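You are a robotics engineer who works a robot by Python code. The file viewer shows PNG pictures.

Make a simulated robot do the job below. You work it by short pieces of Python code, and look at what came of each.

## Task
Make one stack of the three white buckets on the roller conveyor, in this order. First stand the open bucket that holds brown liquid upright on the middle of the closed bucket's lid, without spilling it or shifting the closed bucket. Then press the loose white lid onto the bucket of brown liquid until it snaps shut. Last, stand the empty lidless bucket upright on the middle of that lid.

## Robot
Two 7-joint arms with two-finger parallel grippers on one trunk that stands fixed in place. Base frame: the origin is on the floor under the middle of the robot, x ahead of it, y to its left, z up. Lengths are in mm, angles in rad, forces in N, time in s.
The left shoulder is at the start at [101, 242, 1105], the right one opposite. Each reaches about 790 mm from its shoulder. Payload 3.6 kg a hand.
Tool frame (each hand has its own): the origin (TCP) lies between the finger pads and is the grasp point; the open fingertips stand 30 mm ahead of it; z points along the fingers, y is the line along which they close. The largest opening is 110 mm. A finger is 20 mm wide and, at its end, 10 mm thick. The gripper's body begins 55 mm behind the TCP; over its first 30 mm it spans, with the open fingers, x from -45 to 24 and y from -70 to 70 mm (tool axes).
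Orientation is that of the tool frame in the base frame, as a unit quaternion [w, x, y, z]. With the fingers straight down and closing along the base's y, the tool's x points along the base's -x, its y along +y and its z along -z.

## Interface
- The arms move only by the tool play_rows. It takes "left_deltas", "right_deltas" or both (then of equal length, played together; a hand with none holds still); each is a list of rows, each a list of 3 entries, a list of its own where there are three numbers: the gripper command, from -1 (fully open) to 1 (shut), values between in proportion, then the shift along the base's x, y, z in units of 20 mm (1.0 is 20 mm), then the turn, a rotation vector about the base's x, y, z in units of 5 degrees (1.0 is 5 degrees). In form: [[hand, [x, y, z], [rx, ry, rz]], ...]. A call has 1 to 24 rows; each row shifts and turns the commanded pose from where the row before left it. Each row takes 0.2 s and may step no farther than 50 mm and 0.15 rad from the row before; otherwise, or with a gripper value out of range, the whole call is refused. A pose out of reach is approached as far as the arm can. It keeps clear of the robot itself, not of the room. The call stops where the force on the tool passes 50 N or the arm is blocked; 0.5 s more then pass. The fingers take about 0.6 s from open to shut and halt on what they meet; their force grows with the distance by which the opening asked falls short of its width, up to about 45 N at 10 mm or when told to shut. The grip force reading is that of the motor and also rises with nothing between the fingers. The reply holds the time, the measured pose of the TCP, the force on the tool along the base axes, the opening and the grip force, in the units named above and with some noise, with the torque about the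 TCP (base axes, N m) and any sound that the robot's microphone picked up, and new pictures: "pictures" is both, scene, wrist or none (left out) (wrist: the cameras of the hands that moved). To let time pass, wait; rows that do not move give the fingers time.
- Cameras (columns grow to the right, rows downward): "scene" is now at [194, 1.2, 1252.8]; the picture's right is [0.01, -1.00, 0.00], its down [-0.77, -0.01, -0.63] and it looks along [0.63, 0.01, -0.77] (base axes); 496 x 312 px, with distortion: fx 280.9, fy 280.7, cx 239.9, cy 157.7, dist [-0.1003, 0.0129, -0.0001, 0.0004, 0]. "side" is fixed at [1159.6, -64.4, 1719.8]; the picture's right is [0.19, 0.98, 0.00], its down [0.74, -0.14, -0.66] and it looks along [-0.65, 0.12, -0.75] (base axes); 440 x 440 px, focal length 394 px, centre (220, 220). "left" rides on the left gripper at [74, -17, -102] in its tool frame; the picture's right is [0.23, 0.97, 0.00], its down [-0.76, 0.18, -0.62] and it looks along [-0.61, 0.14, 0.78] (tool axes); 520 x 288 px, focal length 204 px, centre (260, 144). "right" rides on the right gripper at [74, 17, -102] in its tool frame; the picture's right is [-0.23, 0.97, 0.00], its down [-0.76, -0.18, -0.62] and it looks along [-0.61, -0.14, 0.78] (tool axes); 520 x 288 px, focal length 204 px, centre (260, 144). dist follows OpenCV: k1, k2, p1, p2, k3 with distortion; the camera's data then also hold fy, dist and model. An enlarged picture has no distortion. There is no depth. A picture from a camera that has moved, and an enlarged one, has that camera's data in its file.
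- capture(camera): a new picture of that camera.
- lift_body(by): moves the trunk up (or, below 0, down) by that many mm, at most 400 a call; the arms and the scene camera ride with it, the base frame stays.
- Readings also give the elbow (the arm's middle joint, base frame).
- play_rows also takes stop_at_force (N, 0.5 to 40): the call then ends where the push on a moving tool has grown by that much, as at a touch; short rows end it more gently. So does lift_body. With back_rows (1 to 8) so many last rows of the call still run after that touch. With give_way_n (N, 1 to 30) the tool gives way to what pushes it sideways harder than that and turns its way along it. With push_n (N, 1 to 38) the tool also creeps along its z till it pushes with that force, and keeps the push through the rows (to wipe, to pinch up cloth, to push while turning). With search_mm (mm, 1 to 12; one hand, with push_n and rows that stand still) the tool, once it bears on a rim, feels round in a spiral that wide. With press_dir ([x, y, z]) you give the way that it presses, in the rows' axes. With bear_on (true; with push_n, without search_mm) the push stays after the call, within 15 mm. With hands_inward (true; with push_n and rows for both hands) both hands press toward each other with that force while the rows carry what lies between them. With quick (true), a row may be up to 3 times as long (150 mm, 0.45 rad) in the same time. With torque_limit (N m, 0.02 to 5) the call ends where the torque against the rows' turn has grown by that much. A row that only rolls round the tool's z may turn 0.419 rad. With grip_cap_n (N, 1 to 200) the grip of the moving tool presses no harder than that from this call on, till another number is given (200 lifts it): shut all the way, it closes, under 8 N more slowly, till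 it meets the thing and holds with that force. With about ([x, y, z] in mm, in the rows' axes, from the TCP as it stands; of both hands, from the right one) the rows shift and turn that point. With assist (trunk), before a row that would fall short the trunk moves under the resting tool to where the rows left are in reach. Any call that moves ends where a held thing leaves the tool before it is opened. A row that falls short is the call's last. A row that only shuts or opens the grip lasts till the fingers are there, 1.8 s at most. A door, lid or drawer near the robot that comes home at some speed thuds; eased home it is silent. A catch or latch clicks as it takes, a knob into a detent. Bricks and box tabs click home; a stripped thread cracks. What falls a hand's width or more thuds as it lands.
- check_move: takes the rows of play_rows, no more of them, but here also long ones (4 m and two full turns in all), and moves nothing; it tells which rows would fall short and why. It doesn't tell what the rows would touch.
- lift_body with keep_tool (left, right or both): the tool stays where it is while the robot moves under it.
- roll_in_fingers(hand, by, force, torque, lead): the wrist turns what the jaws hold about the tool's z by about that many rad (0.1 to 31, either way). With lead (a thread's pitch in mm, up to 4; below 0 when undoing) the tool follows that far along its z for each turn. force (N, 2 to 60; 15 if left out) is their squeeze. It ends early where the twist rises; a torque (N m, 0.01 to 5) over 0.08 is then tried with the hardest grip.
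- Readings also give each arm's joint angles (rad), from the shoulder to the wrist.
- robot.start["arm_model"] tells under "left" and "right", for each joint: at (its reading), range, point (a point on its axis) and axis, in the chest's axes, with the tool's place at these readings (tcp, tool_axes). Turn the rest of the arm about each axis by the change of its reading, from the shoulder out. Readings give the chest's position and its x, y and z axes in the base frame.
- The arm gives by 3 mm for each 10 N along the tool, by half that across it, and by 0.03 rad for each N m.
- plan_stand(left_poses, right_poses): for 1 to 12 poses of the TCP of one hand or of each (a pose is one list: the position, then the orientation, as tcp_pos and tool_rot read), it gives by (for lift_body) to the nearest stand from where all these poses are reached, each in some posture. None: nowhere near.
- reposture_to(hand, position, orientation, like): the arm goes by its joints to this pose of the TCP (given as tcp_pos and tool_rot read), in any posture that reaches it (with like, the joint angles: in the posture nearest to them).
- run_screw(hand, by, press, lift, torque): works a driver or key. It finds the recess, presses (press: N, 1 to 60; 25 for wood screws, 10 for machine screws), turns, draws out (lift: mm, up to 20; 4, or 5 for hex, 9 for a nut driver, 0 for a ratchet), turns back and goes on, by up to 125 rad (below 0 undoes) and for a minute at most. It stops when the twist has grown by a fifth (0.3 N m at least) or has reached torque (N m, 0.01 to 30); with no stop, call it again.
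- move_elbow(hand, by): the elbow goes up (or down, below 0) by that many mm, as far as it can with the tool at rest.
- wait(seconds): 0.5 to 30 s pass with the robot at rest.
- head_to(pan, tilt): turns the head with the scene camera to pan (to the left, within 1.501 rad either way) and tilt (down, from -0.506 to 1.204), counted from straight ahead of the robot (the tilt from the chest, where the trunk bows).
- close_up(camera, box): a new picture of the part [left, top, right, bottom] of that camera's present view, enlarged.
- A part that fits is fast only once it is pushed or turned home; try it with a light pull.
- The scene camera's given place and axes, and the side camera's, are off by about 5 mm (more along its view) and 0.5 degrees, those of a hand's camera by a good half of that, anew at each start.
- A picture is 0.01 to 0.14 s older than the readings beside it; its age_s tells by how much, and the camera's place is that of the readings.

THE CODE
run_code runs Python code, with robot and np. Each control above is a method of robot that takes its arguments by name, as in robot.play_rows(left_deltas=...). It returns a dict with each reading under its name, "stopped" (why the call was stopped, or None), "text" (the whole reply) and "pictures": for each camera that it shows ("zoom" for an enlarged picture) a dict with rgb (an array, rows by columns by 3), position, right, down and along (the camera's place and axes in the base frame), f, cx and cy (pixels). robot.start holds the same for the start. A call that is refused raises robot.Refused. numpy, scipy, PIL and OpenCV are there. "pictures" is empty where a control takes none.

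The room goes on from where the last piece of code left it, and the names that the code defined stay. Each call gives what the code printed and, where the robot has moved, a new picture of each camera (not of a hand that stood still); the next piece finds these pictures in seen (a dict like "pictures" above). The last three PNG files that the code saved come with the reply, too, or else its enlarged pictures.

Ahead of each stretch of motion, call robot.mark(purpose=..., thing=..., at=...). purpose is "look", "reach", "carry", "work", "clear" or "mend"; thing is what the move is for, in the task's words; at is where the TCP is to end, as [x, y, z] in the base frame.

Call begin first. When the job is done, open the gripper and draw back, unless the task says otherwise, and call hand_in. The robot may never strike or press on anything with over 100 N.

Request:
begin()

```text
The code runs in /workdir/runs/start0.
t: 0.0
left_tcp_pos: [433.5, 393.7, 1088.9]
left_tool_rot: [0.0, -0.002, 1.0, 0.001]
left_ft_force: [0.5, -0.6, -0.3]
left_wrist_torque: [0.03, 0.02, 0.0]
left_opening: 109.7
left_finger_force: 0.1
left_joint angles: [2.384, 1.269, -1.696, 1.864, 2.861, -2.505, 1.628]
left_elbow: [199.6, 528.8, 1168.2]
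right_tcp_pos: [411.0, 12.3, 1126.5]
right_tool_rot: [-0.001, -0.001, 1.0, 0.0]
right_ft_force: [-0.6, -0.1, -0.8]
right_wrist_torque: [0.01, 0.0, 0.0]
right_opening: 109.9
right_finger_force: 0.0
right_joint angles: [2.398, 0.183, -1.574, 1.634, -1.637, 2.005, -2.337]
right_elbow: [356.6, -268.6, 1283.3]
trunk travel left (down, up): [-223.0, 541.0]
chest position: [81.4, -0.1, 1110.0]
chest axes: [[0.9741, 0.0, -0.2261], [0.0, 1.0, -0.0002], [0.2261, 0.0002, 0.9741]]
head pan, tilt: [0.012, 0.883]
at 0 s; pictures: scene, right, left, side
```

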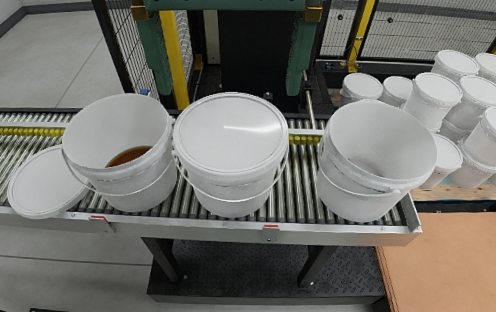

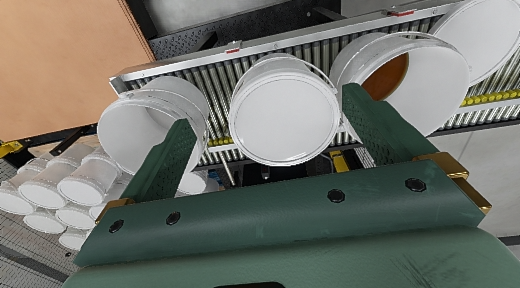

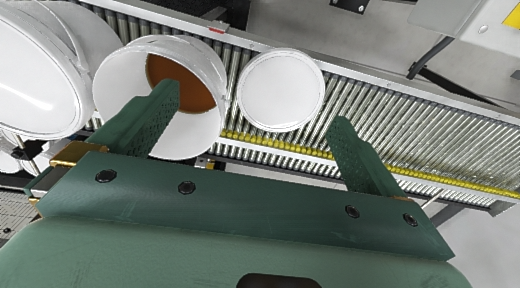

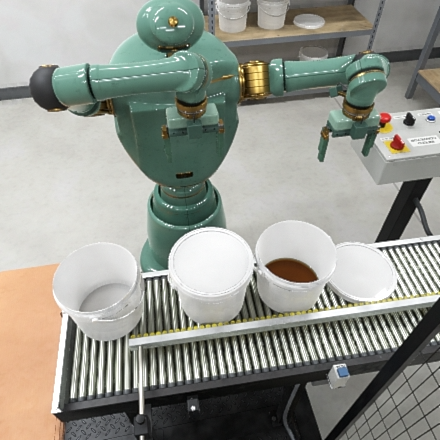

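```python
import numpy as np, cv2
from PIL import Image
print(robot.start.keys())
for k,v in robot.start['pictures'].items():
    print(k,{a:(b if a!='rgb' else b.shape) for a,b in v.items()})
print(robot.start['arm_model'])
Z={}
def zoom(cam,box,name):
    r=robot.close_up(camera=cam,box=box)
    p=r['pictures']['zoom']; Z[name]=p
    Image.fromarray(p['rgb']).save(name+'.png')
    print(name,{a:(b if a!='rgb' else b.shape) for a,b in p.items()})
    return p
zoom('scene',[0,80,190,230],'s_left')
zoom('scene',[150,80,310,230],'s_mid')
zoom('scene',[295,80,455,230],'s_right')
```

```text
dict_keys(['stopped', 'text', 't', 'left_tcp_pos', 'left_tool_rot', 'left_ft_force', 'left_wrist_torque', 'left_opening', 'left_finger_force', 'left_joint angles', 'left_elbow', 'right_tcp_pos', 'right_tool_rot', 'right_ft_force', 'right_wrist_torque', 'right_opening', 'right_finger_force', 'right_joint angles', 'right_elbow', 'trunk travel left (down, up)', 'chest position', 'chest axes', 'head pan, tilt', 'pictures', 'arm_model'])
scene {'position': array([1.9400e+02, 1.2000e+00, 1.2528e+03]), 'right': array([ 1.250e-02, -9.999e-01,  2.000e-04]), 'down': array([-0.7734, -0.0098, -0.6338]), 'along': array([ 0.6337,  0.0078, -0.7735]), 'f': 280.9, 'cx': 239.9, 'cy': 157.7, 'fy': 280.7, 'dist': array([-1.003e-01,  1.290e-02, -1.000e-04,  4.000e-04,  0.000e+00]), 'model': 'radial', 'age_s': 0.023, 'rgb': (312, 496, 3)}
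right {'position': array([ 336.4,   30.4, 1228. ]), 'right': array([2.271e-01, 9.739e-01, 3.000e-04]), 'down': array([ 0.7612, -0.1777,  0.6237]), 'along': array([ 0.6075, -0.1414, -0.7817]), 'f': 204.1, 'cx': 260.0, 'cy': 144.0, 'age_s': 0.041, 'rgb': (288, 520, 3)}
left {'position': array([ 360. ,  377. , 1191.1]), 'right': array([-2.277e-01,  9.737e-01, -2.000e-04]), 'down': array([0.7627, 0.1784, 0.6217]), 'along': array([ 0.6054,  0.1414, -0.7832]), 'f': 204.1, 'cx': 260.0, 'cy': 144.0, 'age_s': 0.045, 'rgb': (288, 520, 3)}
side {'position': array([1159.6,  -64.4, 1719.8]), 'right': array([0.1868, 0.9824, 0.    ]), 'down': array([ 0.7365, -0.1401, -0.6618]), 'along': array([-0.6501,  0.1236, -0.7497]), 'f': 394.4, 'cx': 220.0, 'cy': 220.0, 'age_s': 0.116, 'rgb': (440, 440, 3)}
{'left': {'at': [2.38325, 1.26885, -1.69716, 1.86349, 2.8599, -2.50437, 1.62769], 'range': [[-1.15192, 2.96706], [-0.40143, 2.56563], [-2.56563, 2.56563], [0.03491, 2.51327], [-2.86234, 2.86234], [-2.86234, 2.86234], [-3.00197, 3.00197]], 'point': [[19.3, 173.5, 0.2], [19.3, 241.5, 0.2], [38.4, 330.9, 20.4], [104.7, 530.8, 85.2], [176.8, 503.5, 143.6], [304.4, 394.2, 244.2], [316.9, 394.2, 190.6]], 'axis': [[0.0, -1.0, -0.0002], [-0.7264, -0.0002, 0.6873], [-0.2044, -0.9547, -0.2163], [0.638, 0.0376, -0.7691], [-0.6519, 0.5581, -0.5134], [-0.9554, 0.0483, 0.2914], [-0.2265, -0.0001, 0.974]], 'slides': [False, False, False, False, False, False, False], 'tcp': [347.4, 394.2, 59.1], 'tool_axes': [[-0.974, -0.001, -0.2265], [-0.001, 1.0, -0.0002], [0.2265, 0.0001, -0.974]]}, 'right': {'at': [2.39896, 0.18378, -1.57359, 1.63433, -1.63782, 2.00503, -2.33647], 'range': [[-1.15192, 2.96706], [-0.40143, 2.56563], [-2.56563, 2.56563], [0.03491, 2.51327], [-2.86234, 2.86234], [-2.86234, 2.86234], [-3.00197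, 3.00197]], 'point': [[19.3, -173.9, 0.1], [19.3, -241.9, 0.1], [81.5, -259.0, 67.9], [230.3, -270.3, 230.1], [257.5, -182.3, 259.4], [273.8, 12.1, 276.4], [286.2, 12.1, 222.8]], 'axis': [[0.0, -1.0, -0.0002], [0.7371, 0.0002, -0.6758], [0.6644, -0.1828, 0.7246], [-0.7367, 0.0025, 0.6762], [0.083, 0.9928, 0.0867], [-0.4955, 0.6001, -0.628], [0.2257, 0.0004, -0.9742]], 'slides': [False, False, False, False, False, False, False], 'tcp': [316.7, 12.2, 91.3], 'tool_axes': [[-0.9742, -0.0003, -0.2257], [-0.0004, 1.0, 0.0003], [0.2257, 0.0004, -0.9742]]}}
s_left {'position': array([1.9400e+02, 1.2000e+00, 1.2528e+03]), 'right': array([ 1.250e-02, -9.999e-01,  2.000e-04]), 'down': array([-0.7734, -0.0098, -0.6338]), 'along': array([ 0.6337,  0.0078, -0.7735]), 'f': 533.8, 'cx': 544.8, 'cy': 161.3, 'age_s': 0.023, 'rgb': (312, 496, 3)}
s_mid {'position': array([1.9400e+02, 1.2000e+00, 1.2528e+03]), 'right': array([ 1.250e-02, -9.999e-01,  2.000e-04]), 'down': array([-0.7734, -0.0098, -0.6338]), 'along': array([ 0.6337,  0.0078, -0.7735]), 'f': 572.5, 'cx': 268.9, 'cy': 161.3, 'age_s': 0.023, 'rgb': (312, 496, 3)}
s_right {'position': array([1.9400e+02, 1.2000e+00, 1.2528e+03]), 'right': array([ 1.250e-02, -9.999e-01,  2.000e-04]), 'down': array([-0.7734, -0.0098, -0.6338]), 'along': array([ 0.6337,  0.0078, -0.7735]), 'f': 543.4, 'cx': -28.7, 'cy': 161.3, 'age_s': 0.023, 'rgb': (312, 496, 3)}
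at 0 s; pictures: s_left.png, s_mid.png, s_right.png
```

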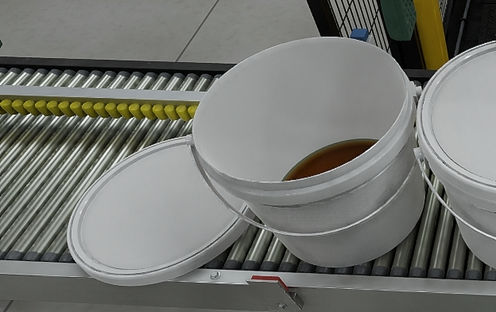

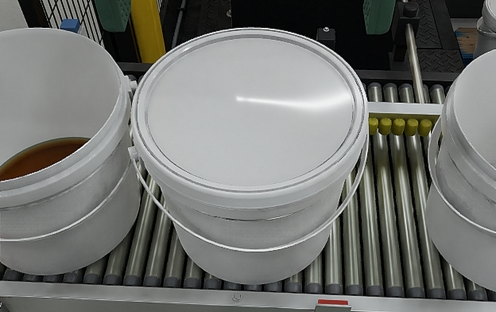

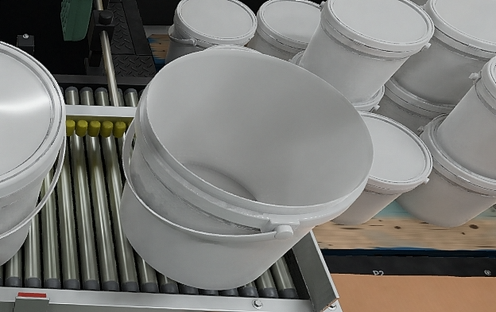

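```python
zoom('side',[240,200,410,330],'d_left')
zoom('side',[150,210,280,340],'d_mid')
zoom('side',[40,225,170,355],'d_right')
```

```text
d_left {'position': array([1159.6,  -64.4, 1719.8]), 'right': array([0.1868, 0.9824, 0.    ]), 'down': array([ 0.7365, -0.1401, -0.6618]), 'along': array([-0.6501,  0.1236, -0.7497]), 'f': 1020.8, 'cx': -51.8, 'cy': 103.5, 'age_s': 0.116, 'rgb': (440, 440, 3)}
d_mid {'position': array([1159.6,  -64.4, 1719.8]), 'right': array([0.1868, 0.9824, 0.    ]), 'down': array([ 0.7365, -0.1401, -0.6618]), 'along': array([-0.6501,  0.1236, -0.7497]), 'f': 1334.9, 'cx': 236.9, 'cy': 33.8, 'age_s': 0.116, 'rgb': (440, 440, 3)}
d_right {'position': array([1159.6,  -64.4, 1719.8]), 'right': array([0.1868, 0.9824, 0.    ]), 'down': array([ 0.7365, -0.1401, -0.6618]), 'along': array([-0.6501,  0.1236, -0.7497]), 'f': 1334.9, 'cx': 609.2, 'cy': -16.9, 'age_s': 0.116, 'rgb': (440, 440, 3)}
at 0 s; pictures: d_left.png, d_mid.png, d_right.png
```

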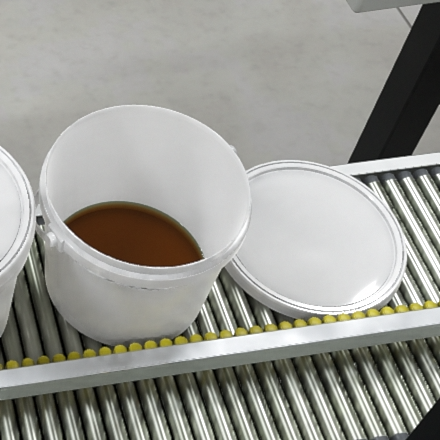

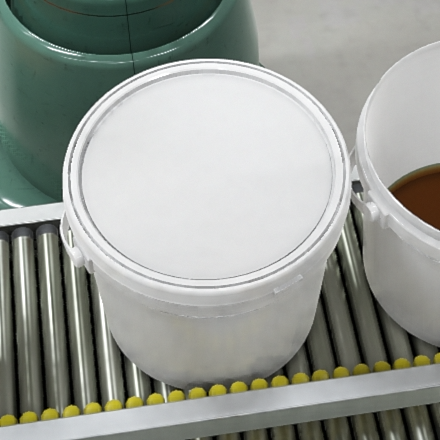

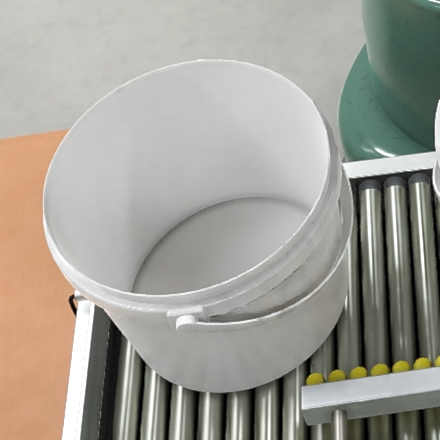

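```python
zoom('left',[210,30,360,150],'l_lid')
zoom('left',[70,20,260,170],'l_brown')
zoom('right',[210,40,360,180],'r_mid')
```

```text
l_lid {'position': array([ 360. ,  377. , 1191.1]), 'right': array([-2.277e-01,  9.737e-01, -2.000e-04]), 'down': array([0.7627, 0.1784, 0.6217]), 'along': array([ 0.6054,  0.1414, -0.7832]), 'f': 489.9, 'cx': 200.0, 'cy': 273.6, 'age_s': 0.045, 'rgb': (288, 520, 3)}
l_brown {'position': array([ 360. ,  377. , 1191.1]), 'right': array([-2.277e-01,  9.737e-01, -2.000e-04]), 'down': array([0.7627, 0.1784, 0.6217]), 'along': array([ 0.6054,  0.1414, -0.7832]), 'f': 391.9, 'cx': 442.4, 'cy': 238.1, 'age_s': 0.045, 'rgb': (288, 520, 3)}
r_mid {'position': array([ 336.4,   30.4, 1228. ]), 'right': array([2.271e-01, 9.739e-01, 3.000e-04]), 'down': array([ 0.7612, -0.1777,  0.6237]), 'along': array([ 0.6075, -0.1414, -0.7817]), 'f': 419.9, 'cx': 208.6, 'cy': 213.9, 'age_s': 0.041, 'rgb': (288, 520, 3)}
at 0 s; pictures: l_lid.png, l_brown.png, r_mid.png
```

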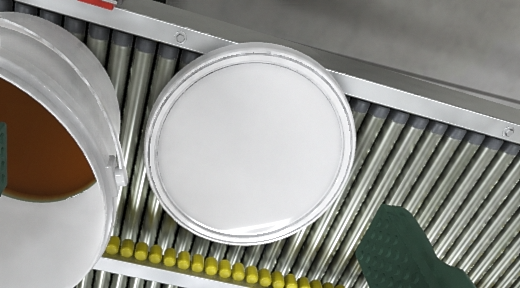

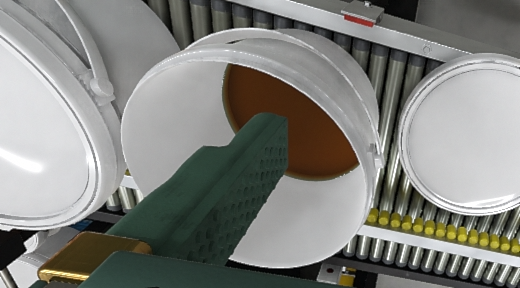

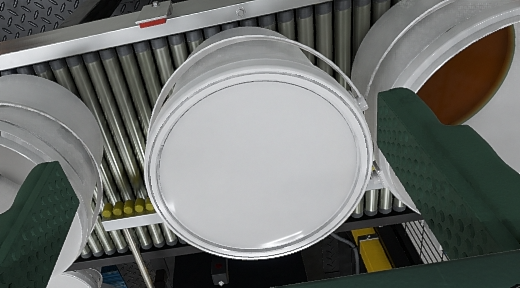

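```python
from scipy.optimize import least_squares
from scipy.spatial.transform import Rotation as R
def proj(p,X):
    X=np.atleast_2d(X)-np.array(p['position'])
    x=X@np.array(p['right']);y=X@np.array(p['down']);z=X@np.array(p['along'])
    x=x/z;y=y/z
    if 'dist' in p:
        k1,k2,p1,p2,k3=p['dist'];r2=x*x+y*y;s=1+k1*r2+k2*r2*r2+k3*r2**3
        x,y=x*s+2*p1*x*y+p2*(r2+2*x*x),y*s+p1*(r2+2*y*y)+2*p2*x*y
    return np.c_[x*p['f']+p['cx'],y*p.get('fy',p['f'])+p['cy']]
def ray(p,uv):
    uv=np.atleast_2d(np.array(uv,float))
    if 'dist' in p:
        K=np.array([[p['f'],0,p['cx']],[0,p['fy'],p['cy']],[0,0,1]])
        xy=cv2.undistortPoints(uv.reshape(-1,1,2),K,np.array(p['dist'])).reshape(-1,2)
    else: xy=(uv-[p['cx'],p['cy']])/p['f']
    d=xy[:,:1]*np.array(p['right'])+xy[:,1:]*np.array(p['down'])+np.array(p['along'])
    return d/np.linalg.norm(d,axis=1,keepdims=True)
def atz(p,uv,z):
    d=ray(p,uv);o=np.array(p['position'])
    return o+d*((z-o[2])/d[:,2:3])
def tri(obs):
    A=np.zeros((3,3));b=np.zeros(3)
    for p,uv in obs:
        d=ray(p,uv)[0];M=np.eye(3)-np.outer(d,d);A+=M;b+=M@np.array(p['position'])
    X=np.linalg.solve(A,b)
    return X,[np.round(proj(p,X)[0]-uv,1) for p,uv in obs]
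def circ(c,n=360):
    t=np.linspace(0,2*np.pi,n,endpoint=False)
    return np.c_[c[0]+c[3]*np.cos(t),c[1]+c[3]*np.sin(t),np.full(n,c[2])]
def cres(c,p,pts):
    q=proj(p,circ(c,1440));pts=np.array(pts,float)
    D=np.linalg.norm(pts[:,None]-q[None],axis=2);i=D.argmin(1)
    t=q[(i+1)%len(q)]-q[i-1];t/=np.linalg.norm(t,axis=1,keepdims=True)
    e=pts-q[i];return e[:,0]*t[:,1]-e[:,1]*t[:,0]
def fitc(obs,c0,fix={}):
    free=[i for i in range(4) if i not in fix]
    def mk(x):
        c=np.zeros(4);c[free]=x
        for k,v in fix.items():c[k]=v
        return c
    r=least_squares(lambda x:np.concatenate([cres(mk(x),p,pts) for p,pts in obs]),np.array(c0,float)[free],diff_step=1e-4,loss='soft_l1')
    return mk(r.x),np.round(r.fun,1)
def show(p,name,circs=[],pts=[],s=2,gamma=1.0):
    im=cv2.resize(p['rgb'],None,fx=s,fy=s,interpolation=cv2.INTER_CUBIC)
    if gamma!=1: im=(255*(im/255.)**gamma).astype(np.uint8)
    cols=[(255,0,0),(0,160,0),(0,0,255),(255,0,255),(255,128,0),(0,200,200)]
    for k,c in enumerate(circs):
        for q in proj(p,circ(c,90)):
            if np.all(np.abs(q)<3000): cv2.circle(im,(int(round(q[0]*s)),int(round(q[1]*s))),1,cols[k%6],-1)
    for X in pts:
        q=proj(p,X)[0];cv2.drawMarker(im,(int(round(q[0]*s)),int(round(q[1]*s))),(255,0,0),cv2.MARKER_CROSS,10,1)
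    Image.fromarray(im).save(name+'.png')
cB,e=fitc([(Z['s_left'],[(192,128),(200,100),(230,68),(270,46),(320,37),(365,42),(397,60),(409,90),(400,120),(370,151),(330,172),(280,182),(235,178),(203,158)]),
 (Z['d_left'],[(42,180),(55,143),(90,114),(135,105),(180,114),(220,139),(245,175),(250,205),(238,238),(205,260),(160,268),(110,259),(70,234),(48,205)]),
 (Z['l_brown'],[(121,125),(135,85),(170,64),(215,60),(270,72),(320,102),(355,145),(366,190),(352,235),(320,260),(280,268),(135,180)])],[530,230,900,100])
print(cB,e)
cE,e=fitc([(Z['s_right'],[(143,100),(155,70),(185,52),(225,47),(280,57),(330,84),(362,118),(374,155),(362,187),(330,204),(285,207),(230,195),(180,167),(152,135)]),
 (Z['d_right'],[(43,205),(58,148),(100,96),(150,69),(205,59),(260,68),(305,96),(328,140),(323,195),(290,245),(240,279),(180,295),(125,294),(75,270),(50,238)])],[530,-230,900,100])
print(cE,e)
cC,e=fitc([(Z['s_mid'],[(136,103),(248,27),(362,103),(248,192),(170,50),(330,52)]),(Z['d_mid'],[(205,59),(69,175),(346,170),(205,288)]),(Z['r_mid'],[(146,160),(372,160),(260,258),(260,72)])],[530,0,900,100])
print(cC,e)
cL,e=fitc([(Z['l_lid'],[(147,145),(250,50),(355,140),(245,245)]),(Z['d_left'],[(290,160),(406,245),(330,314)]),(Z['s_left'],[(72,228),(130,274),(180,137),(110,168),(220,240)])],[530,430,750,100])
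print(cL,e)
show(Z['s_left'],'a',[cB,cL,cC]);show(Z['d_left'],'b',[cB,cL,cC]);show(Z['l_brown'],'c',[cB,cL,cC])
```

```text
[575.33964646 248.6810693  880.32339423 104.2955555 ] [ 4.6  3.2  2.3  1.   2.2  2.  -0.1 -1.9 -2.5 -1.7 -0.8  0.9  1.7  4.1
  2.2  3.8  0.7 -1.5 -2.3 -2.7 -4.  -5.4 -5.7 -1.2  1.8  2.8  3.3  2.5
 -1.1 -3.  -0.4  1.7  0.5 -0.9 -1.3  0.5  0.6 -1.  -2.1 -0.3]
[ 556.8019881  -267.84506882  880.09433375  104.69430046] [-3.8 -3.3 -1.5  0.2  1.6  4.2  6.6  7.4  3.7  1.7  0.8 -1.3 -3.3 -4.1
 -1.9 -2.2 -5.2 -4.4 -2.   1.6  3.1  2.8  0.9 -0.4  0.2  1.8  0.3 -0.2
 -1.6]
[566.96375545  25.43753419 887.10246    105.23215866] [ 5.5  0.8  1.7  0.2  1.7  2.1 -3.2 -0.4 -0.7 -0.3 -3.  -3.1 -3.6  3.6]
[567.99640026 479.08594035 713.5763434  107.86838059] [-0.   0.2 -0.6 -1.3 -2.  -5.2  0.8 11.   5.3  0.6  3.  -1.7]
at 0 s; pictures: a.png, b.png, c.png
```

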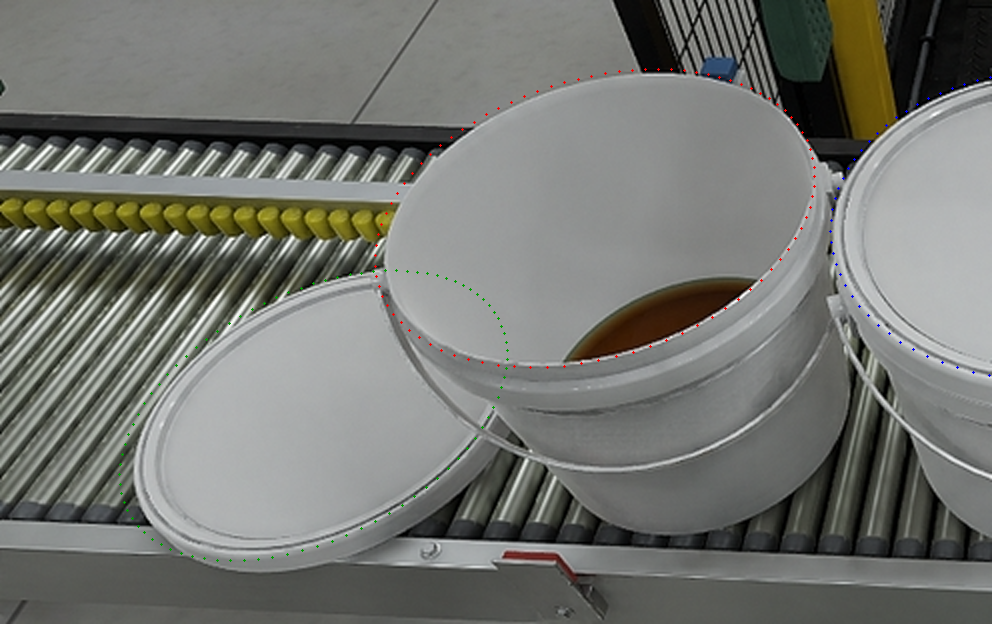

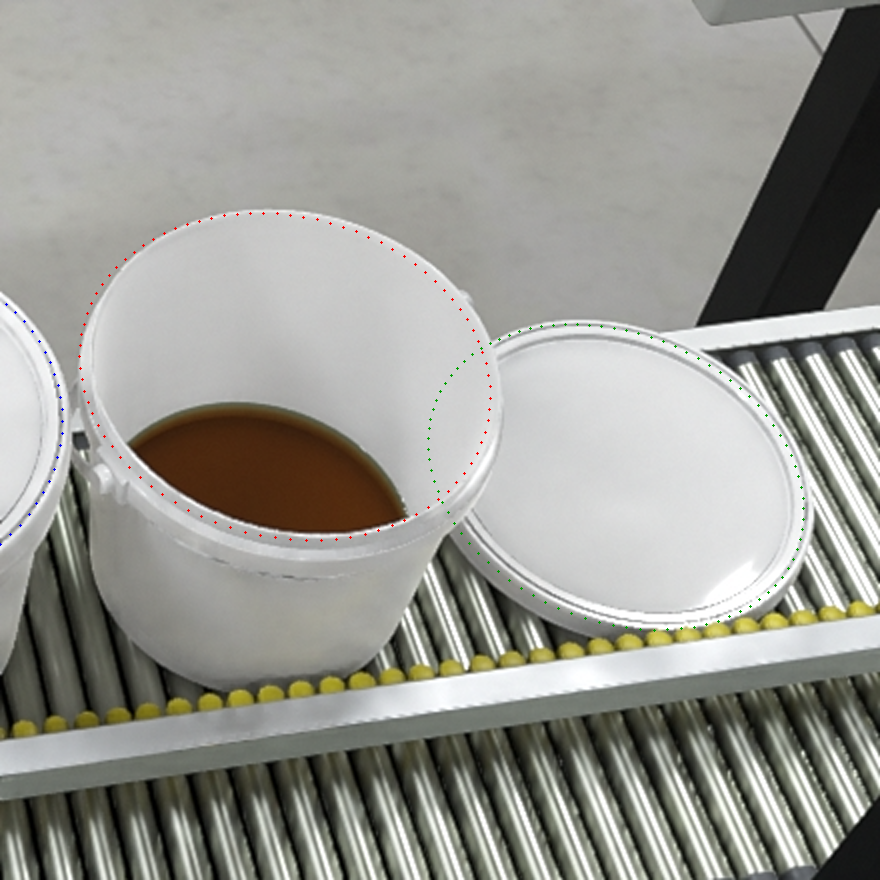

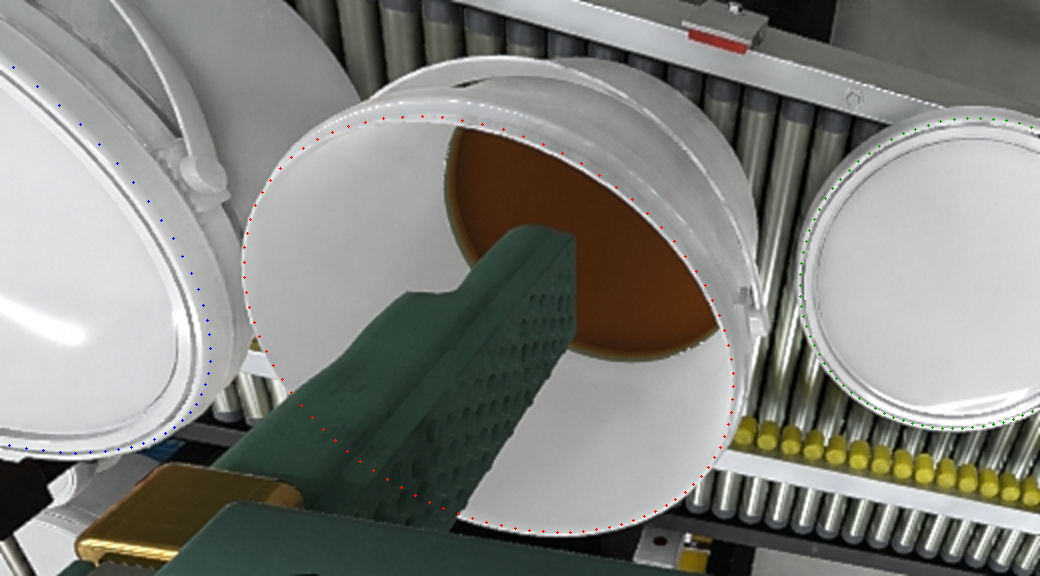

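```python
zoom('scene',[5,175,85,225],'s_lid1')
zoom('side',[335,255,405,325],'d_lid1')
zoom('left',[240,38,326,86],'l_lid1')
show(Z['s_lid1'],'a',gamma=1.5);show(Z['d_lid1'],'b',gamma=3);show(Z['l_lid1'],'c',gamma=2.5)
```

```text
s_lid1 {'position': array([1.9400e+02, 1.2000e+00, 1.2528e+03]), 'right': array([ 1.250e-02, -9.999e-01,  2.000e-04]), 'down': array([-0.7734, -0.0098, -0.6338]), 'along': array([ 0.6337,  0.0078, -0.7735]), 'f': 1459.9, 'cx': 1328.1, 'cy': -81.3, 'age_s': 0.023, 'rgb': (312, 496, 3)}
d_lid1 {'position': array([1159.6,  -64.4, 1719.8]), 'right': array([0.1868, 0.9824, 0.    ]), 'down': array([ 0.7365, -0.1401, -0.6618]), 'along': array([-0.6501,  0.1236, -0.7497]), 'f': 2479.0, 'cx': -722.9, 'cy': -220.0, 'age_s': 0.116, 'rgb': (440, 440, 3)}
l_lid1 {'position': array([ 360. ,  377. , 1191.1]), 'right': array([-2.277e-01,  9.737e-01, -2.000e-04]), 'down': array([0.7627, 0.1784, 0.6217]), 'along': array([ 0.6054,  0.1414, -0.7832]), 'f': 1224.8, 'cx': 122.0, 'cy': 636.0, 'age_s': 0.045, 'rgb': (288, 520, 3)}
at 0 s; pictures: a.png, b.png, c.png
```

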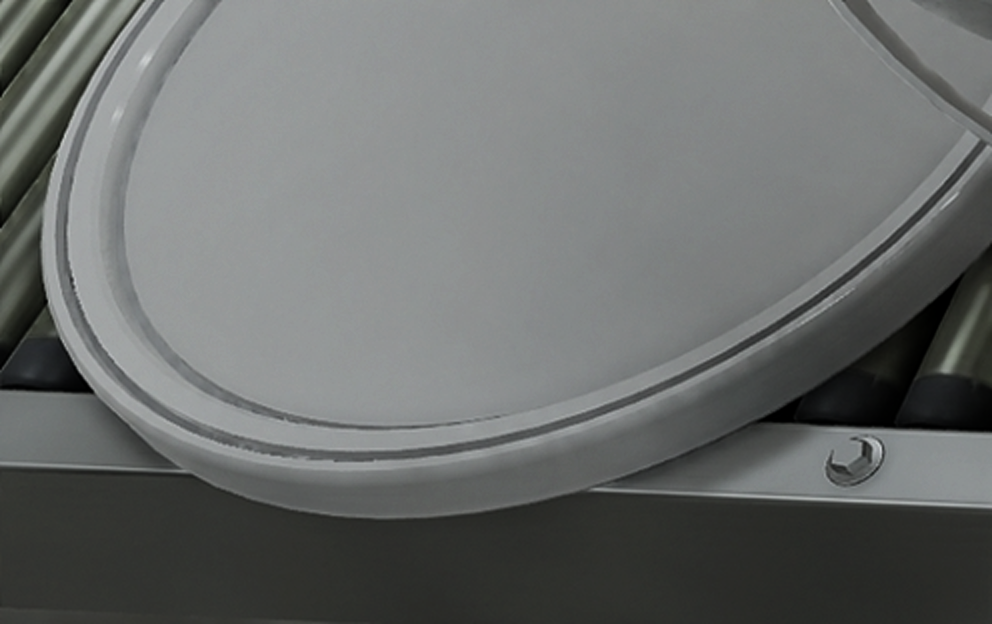

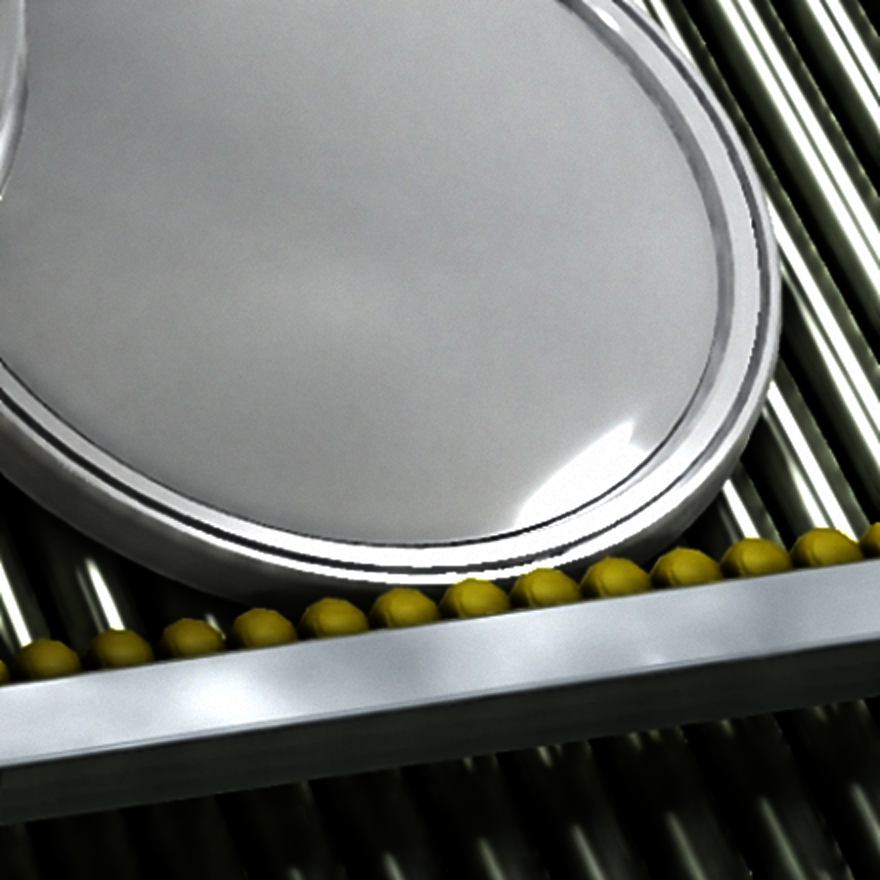

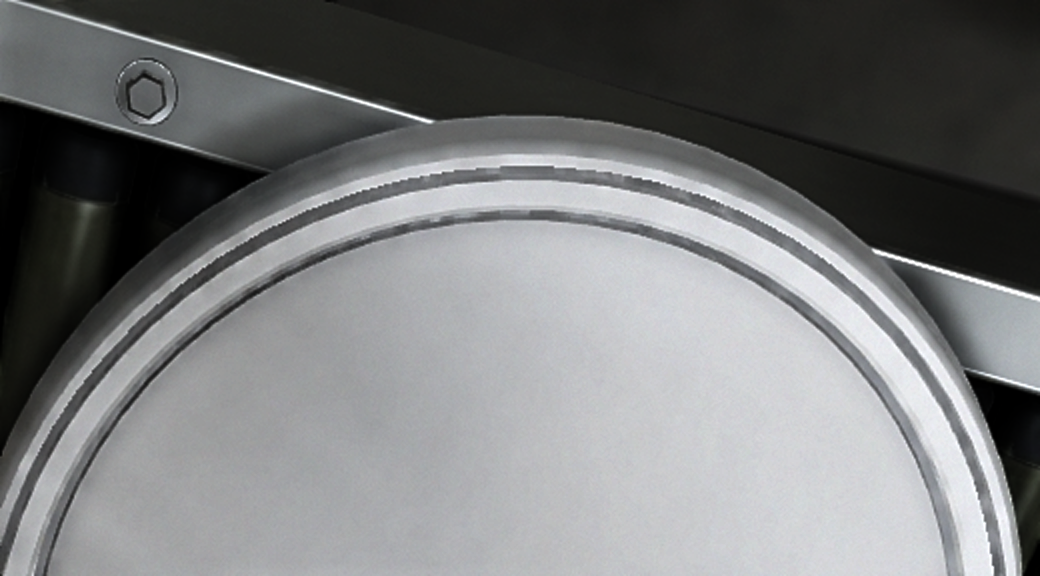

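```python
def mosaic(cam,box,s=4):
    # undistorted mosaic at s x from close-ups
    base=robot.capture(camera=cam)['pictures'][cam]
    H,W=base['rgb'].shape[:2]
    w,h=W/s,H/s
    tiles=[]
    nx=int(np.ceil((box[2]-box[0]-w)/(w*0.9)))+1; ny=int(np.ceil((box[3]-box[1]-h)/(h*0.9)))+1
    for x in np.linspace(box[0],max(box[0],box[2]-w),max(nx,1)):
        for y in np.linspace(box[1],max(box[1],box[3]-h),max(ny,1)):
            x=min(x,W-w);y=min(y,H-h)
            tiles.append(robot.close_up(camera=cam,box=[float(x),float(y),float(x+w),float(y+h)])['pictures']['zoom'])
    f=base['f']*s
    x0=min(-t['cx']/t['f'] for t in tiles);x1=max((W-t['cx'])/t['f'] for t in tiles)
    y0=min(-t['cy']/t['f'] for t in tiles);y1=max((H-t['cy'])/t['f'] for t in tiles)
    OW,OH=int((x1-x0)*f),int((y1-y0)*f);cx,cy=-x0*f,-y0*f
    acc=np.zeros((OH,OW,3));wt=np.zeros((OH,OW))
    ww=np.outer(np.minimum(np.arange(H)+.5,H-np.arange(H)-.5),np.minimum(np.arange(W)+.5,W-np.arange(W)-.5)).astype(np.float32)
    for t in tiles:
        k=f/t['f'];M=np.array([[k,0,cx-0.5-k*(t['cx']-0.5)],[0,k,cy-0.5-k*(t['cy']-0.5)]])
        w_=cv2.warpAffine(ww,M,(OW,OH))
        acc+=cv2.warpAffine(t['rgb'].astype(np.float32),M,(OW,OH),flags=cv2.INTER_CUBIC,borderMode=cv2.BORDER_REPLICATE)*w_[...,None];wt+=w_
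    out={k:np.mean([t[k] for t in tiles],axis=0) for k in ('position','right','down','along')}
    out.update(f=f,cx=cx-0.5,cy=cy-0.5,cam=cam,rgb=np.clip(acc/np.maximum(wt,1e-6)[...,None],0,255).astype(np.uint8))
    return out
M0={}
M0['scene']=mosaic('scene',[0,80,450,250])
M0['side']=mosaic('side',[40,210,420,360])
M0['left']=mosaic('left',[0,0,400,170])
M0['right']=mosaic('right',[90,0,520,185])
for k,v in M0.items():
    print(k,v['rgb'].shape)
for k in ('scene','side','right'): Image.fromarray(M0[k]['rgb']).save('m_'+k+'.png')
```

```text
scene (766, 1956, 3)
side (600, 1520, 3)
left (679, 1599, 3)
right (739, 1719, 3)
at 0 s; pictures: m_scene.png, m_side.png, m_right.png
```

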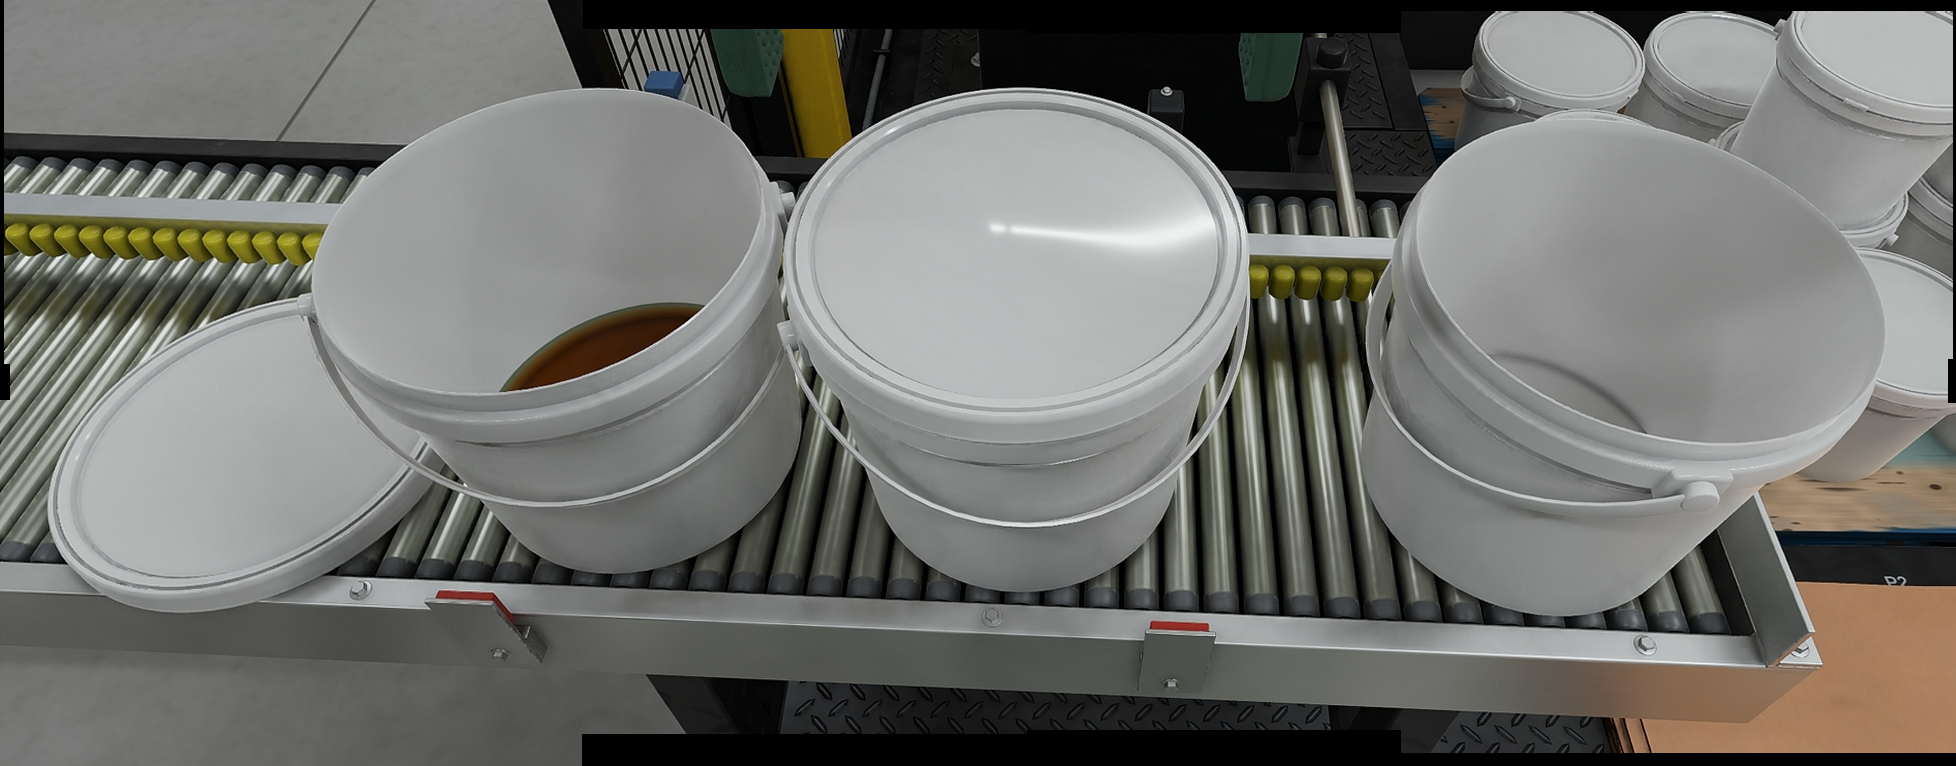

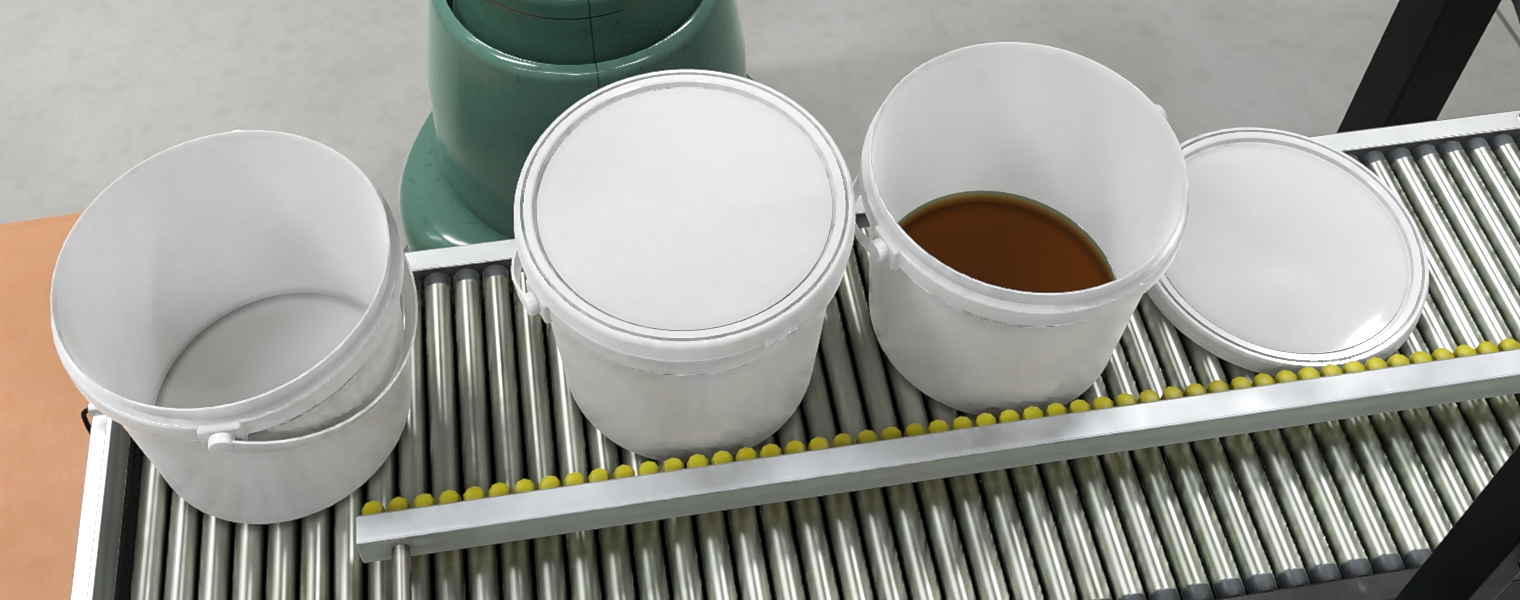

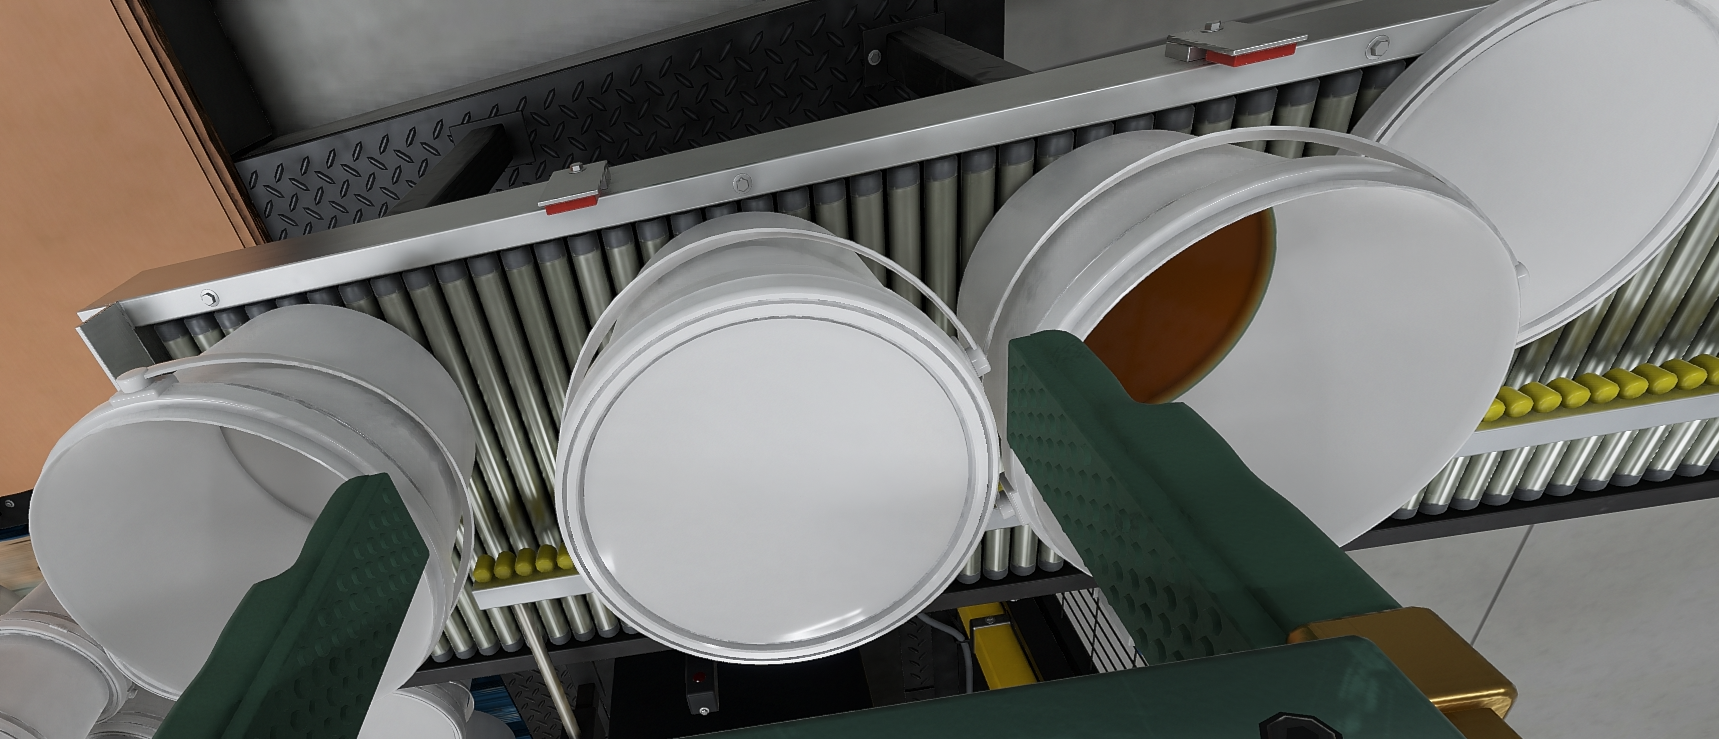

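```python
Image.fromarray(M0['left']['rgb']).save('m_left.png')
M0['sideall']=mosaic('side',[0,0,440,440],3)
Image.fromarray(M0['sideall']['rgb']).save('m_sideall.png')
M0['leftall']=mosaic('left',[0,0,520,288],3)
Image.fromarray(M0['leftall']['rgb']).save('m_leftall.png')
```

```text
at 0 s; pictures: m_left.png, m_sideall.png, m_leftall.png
```

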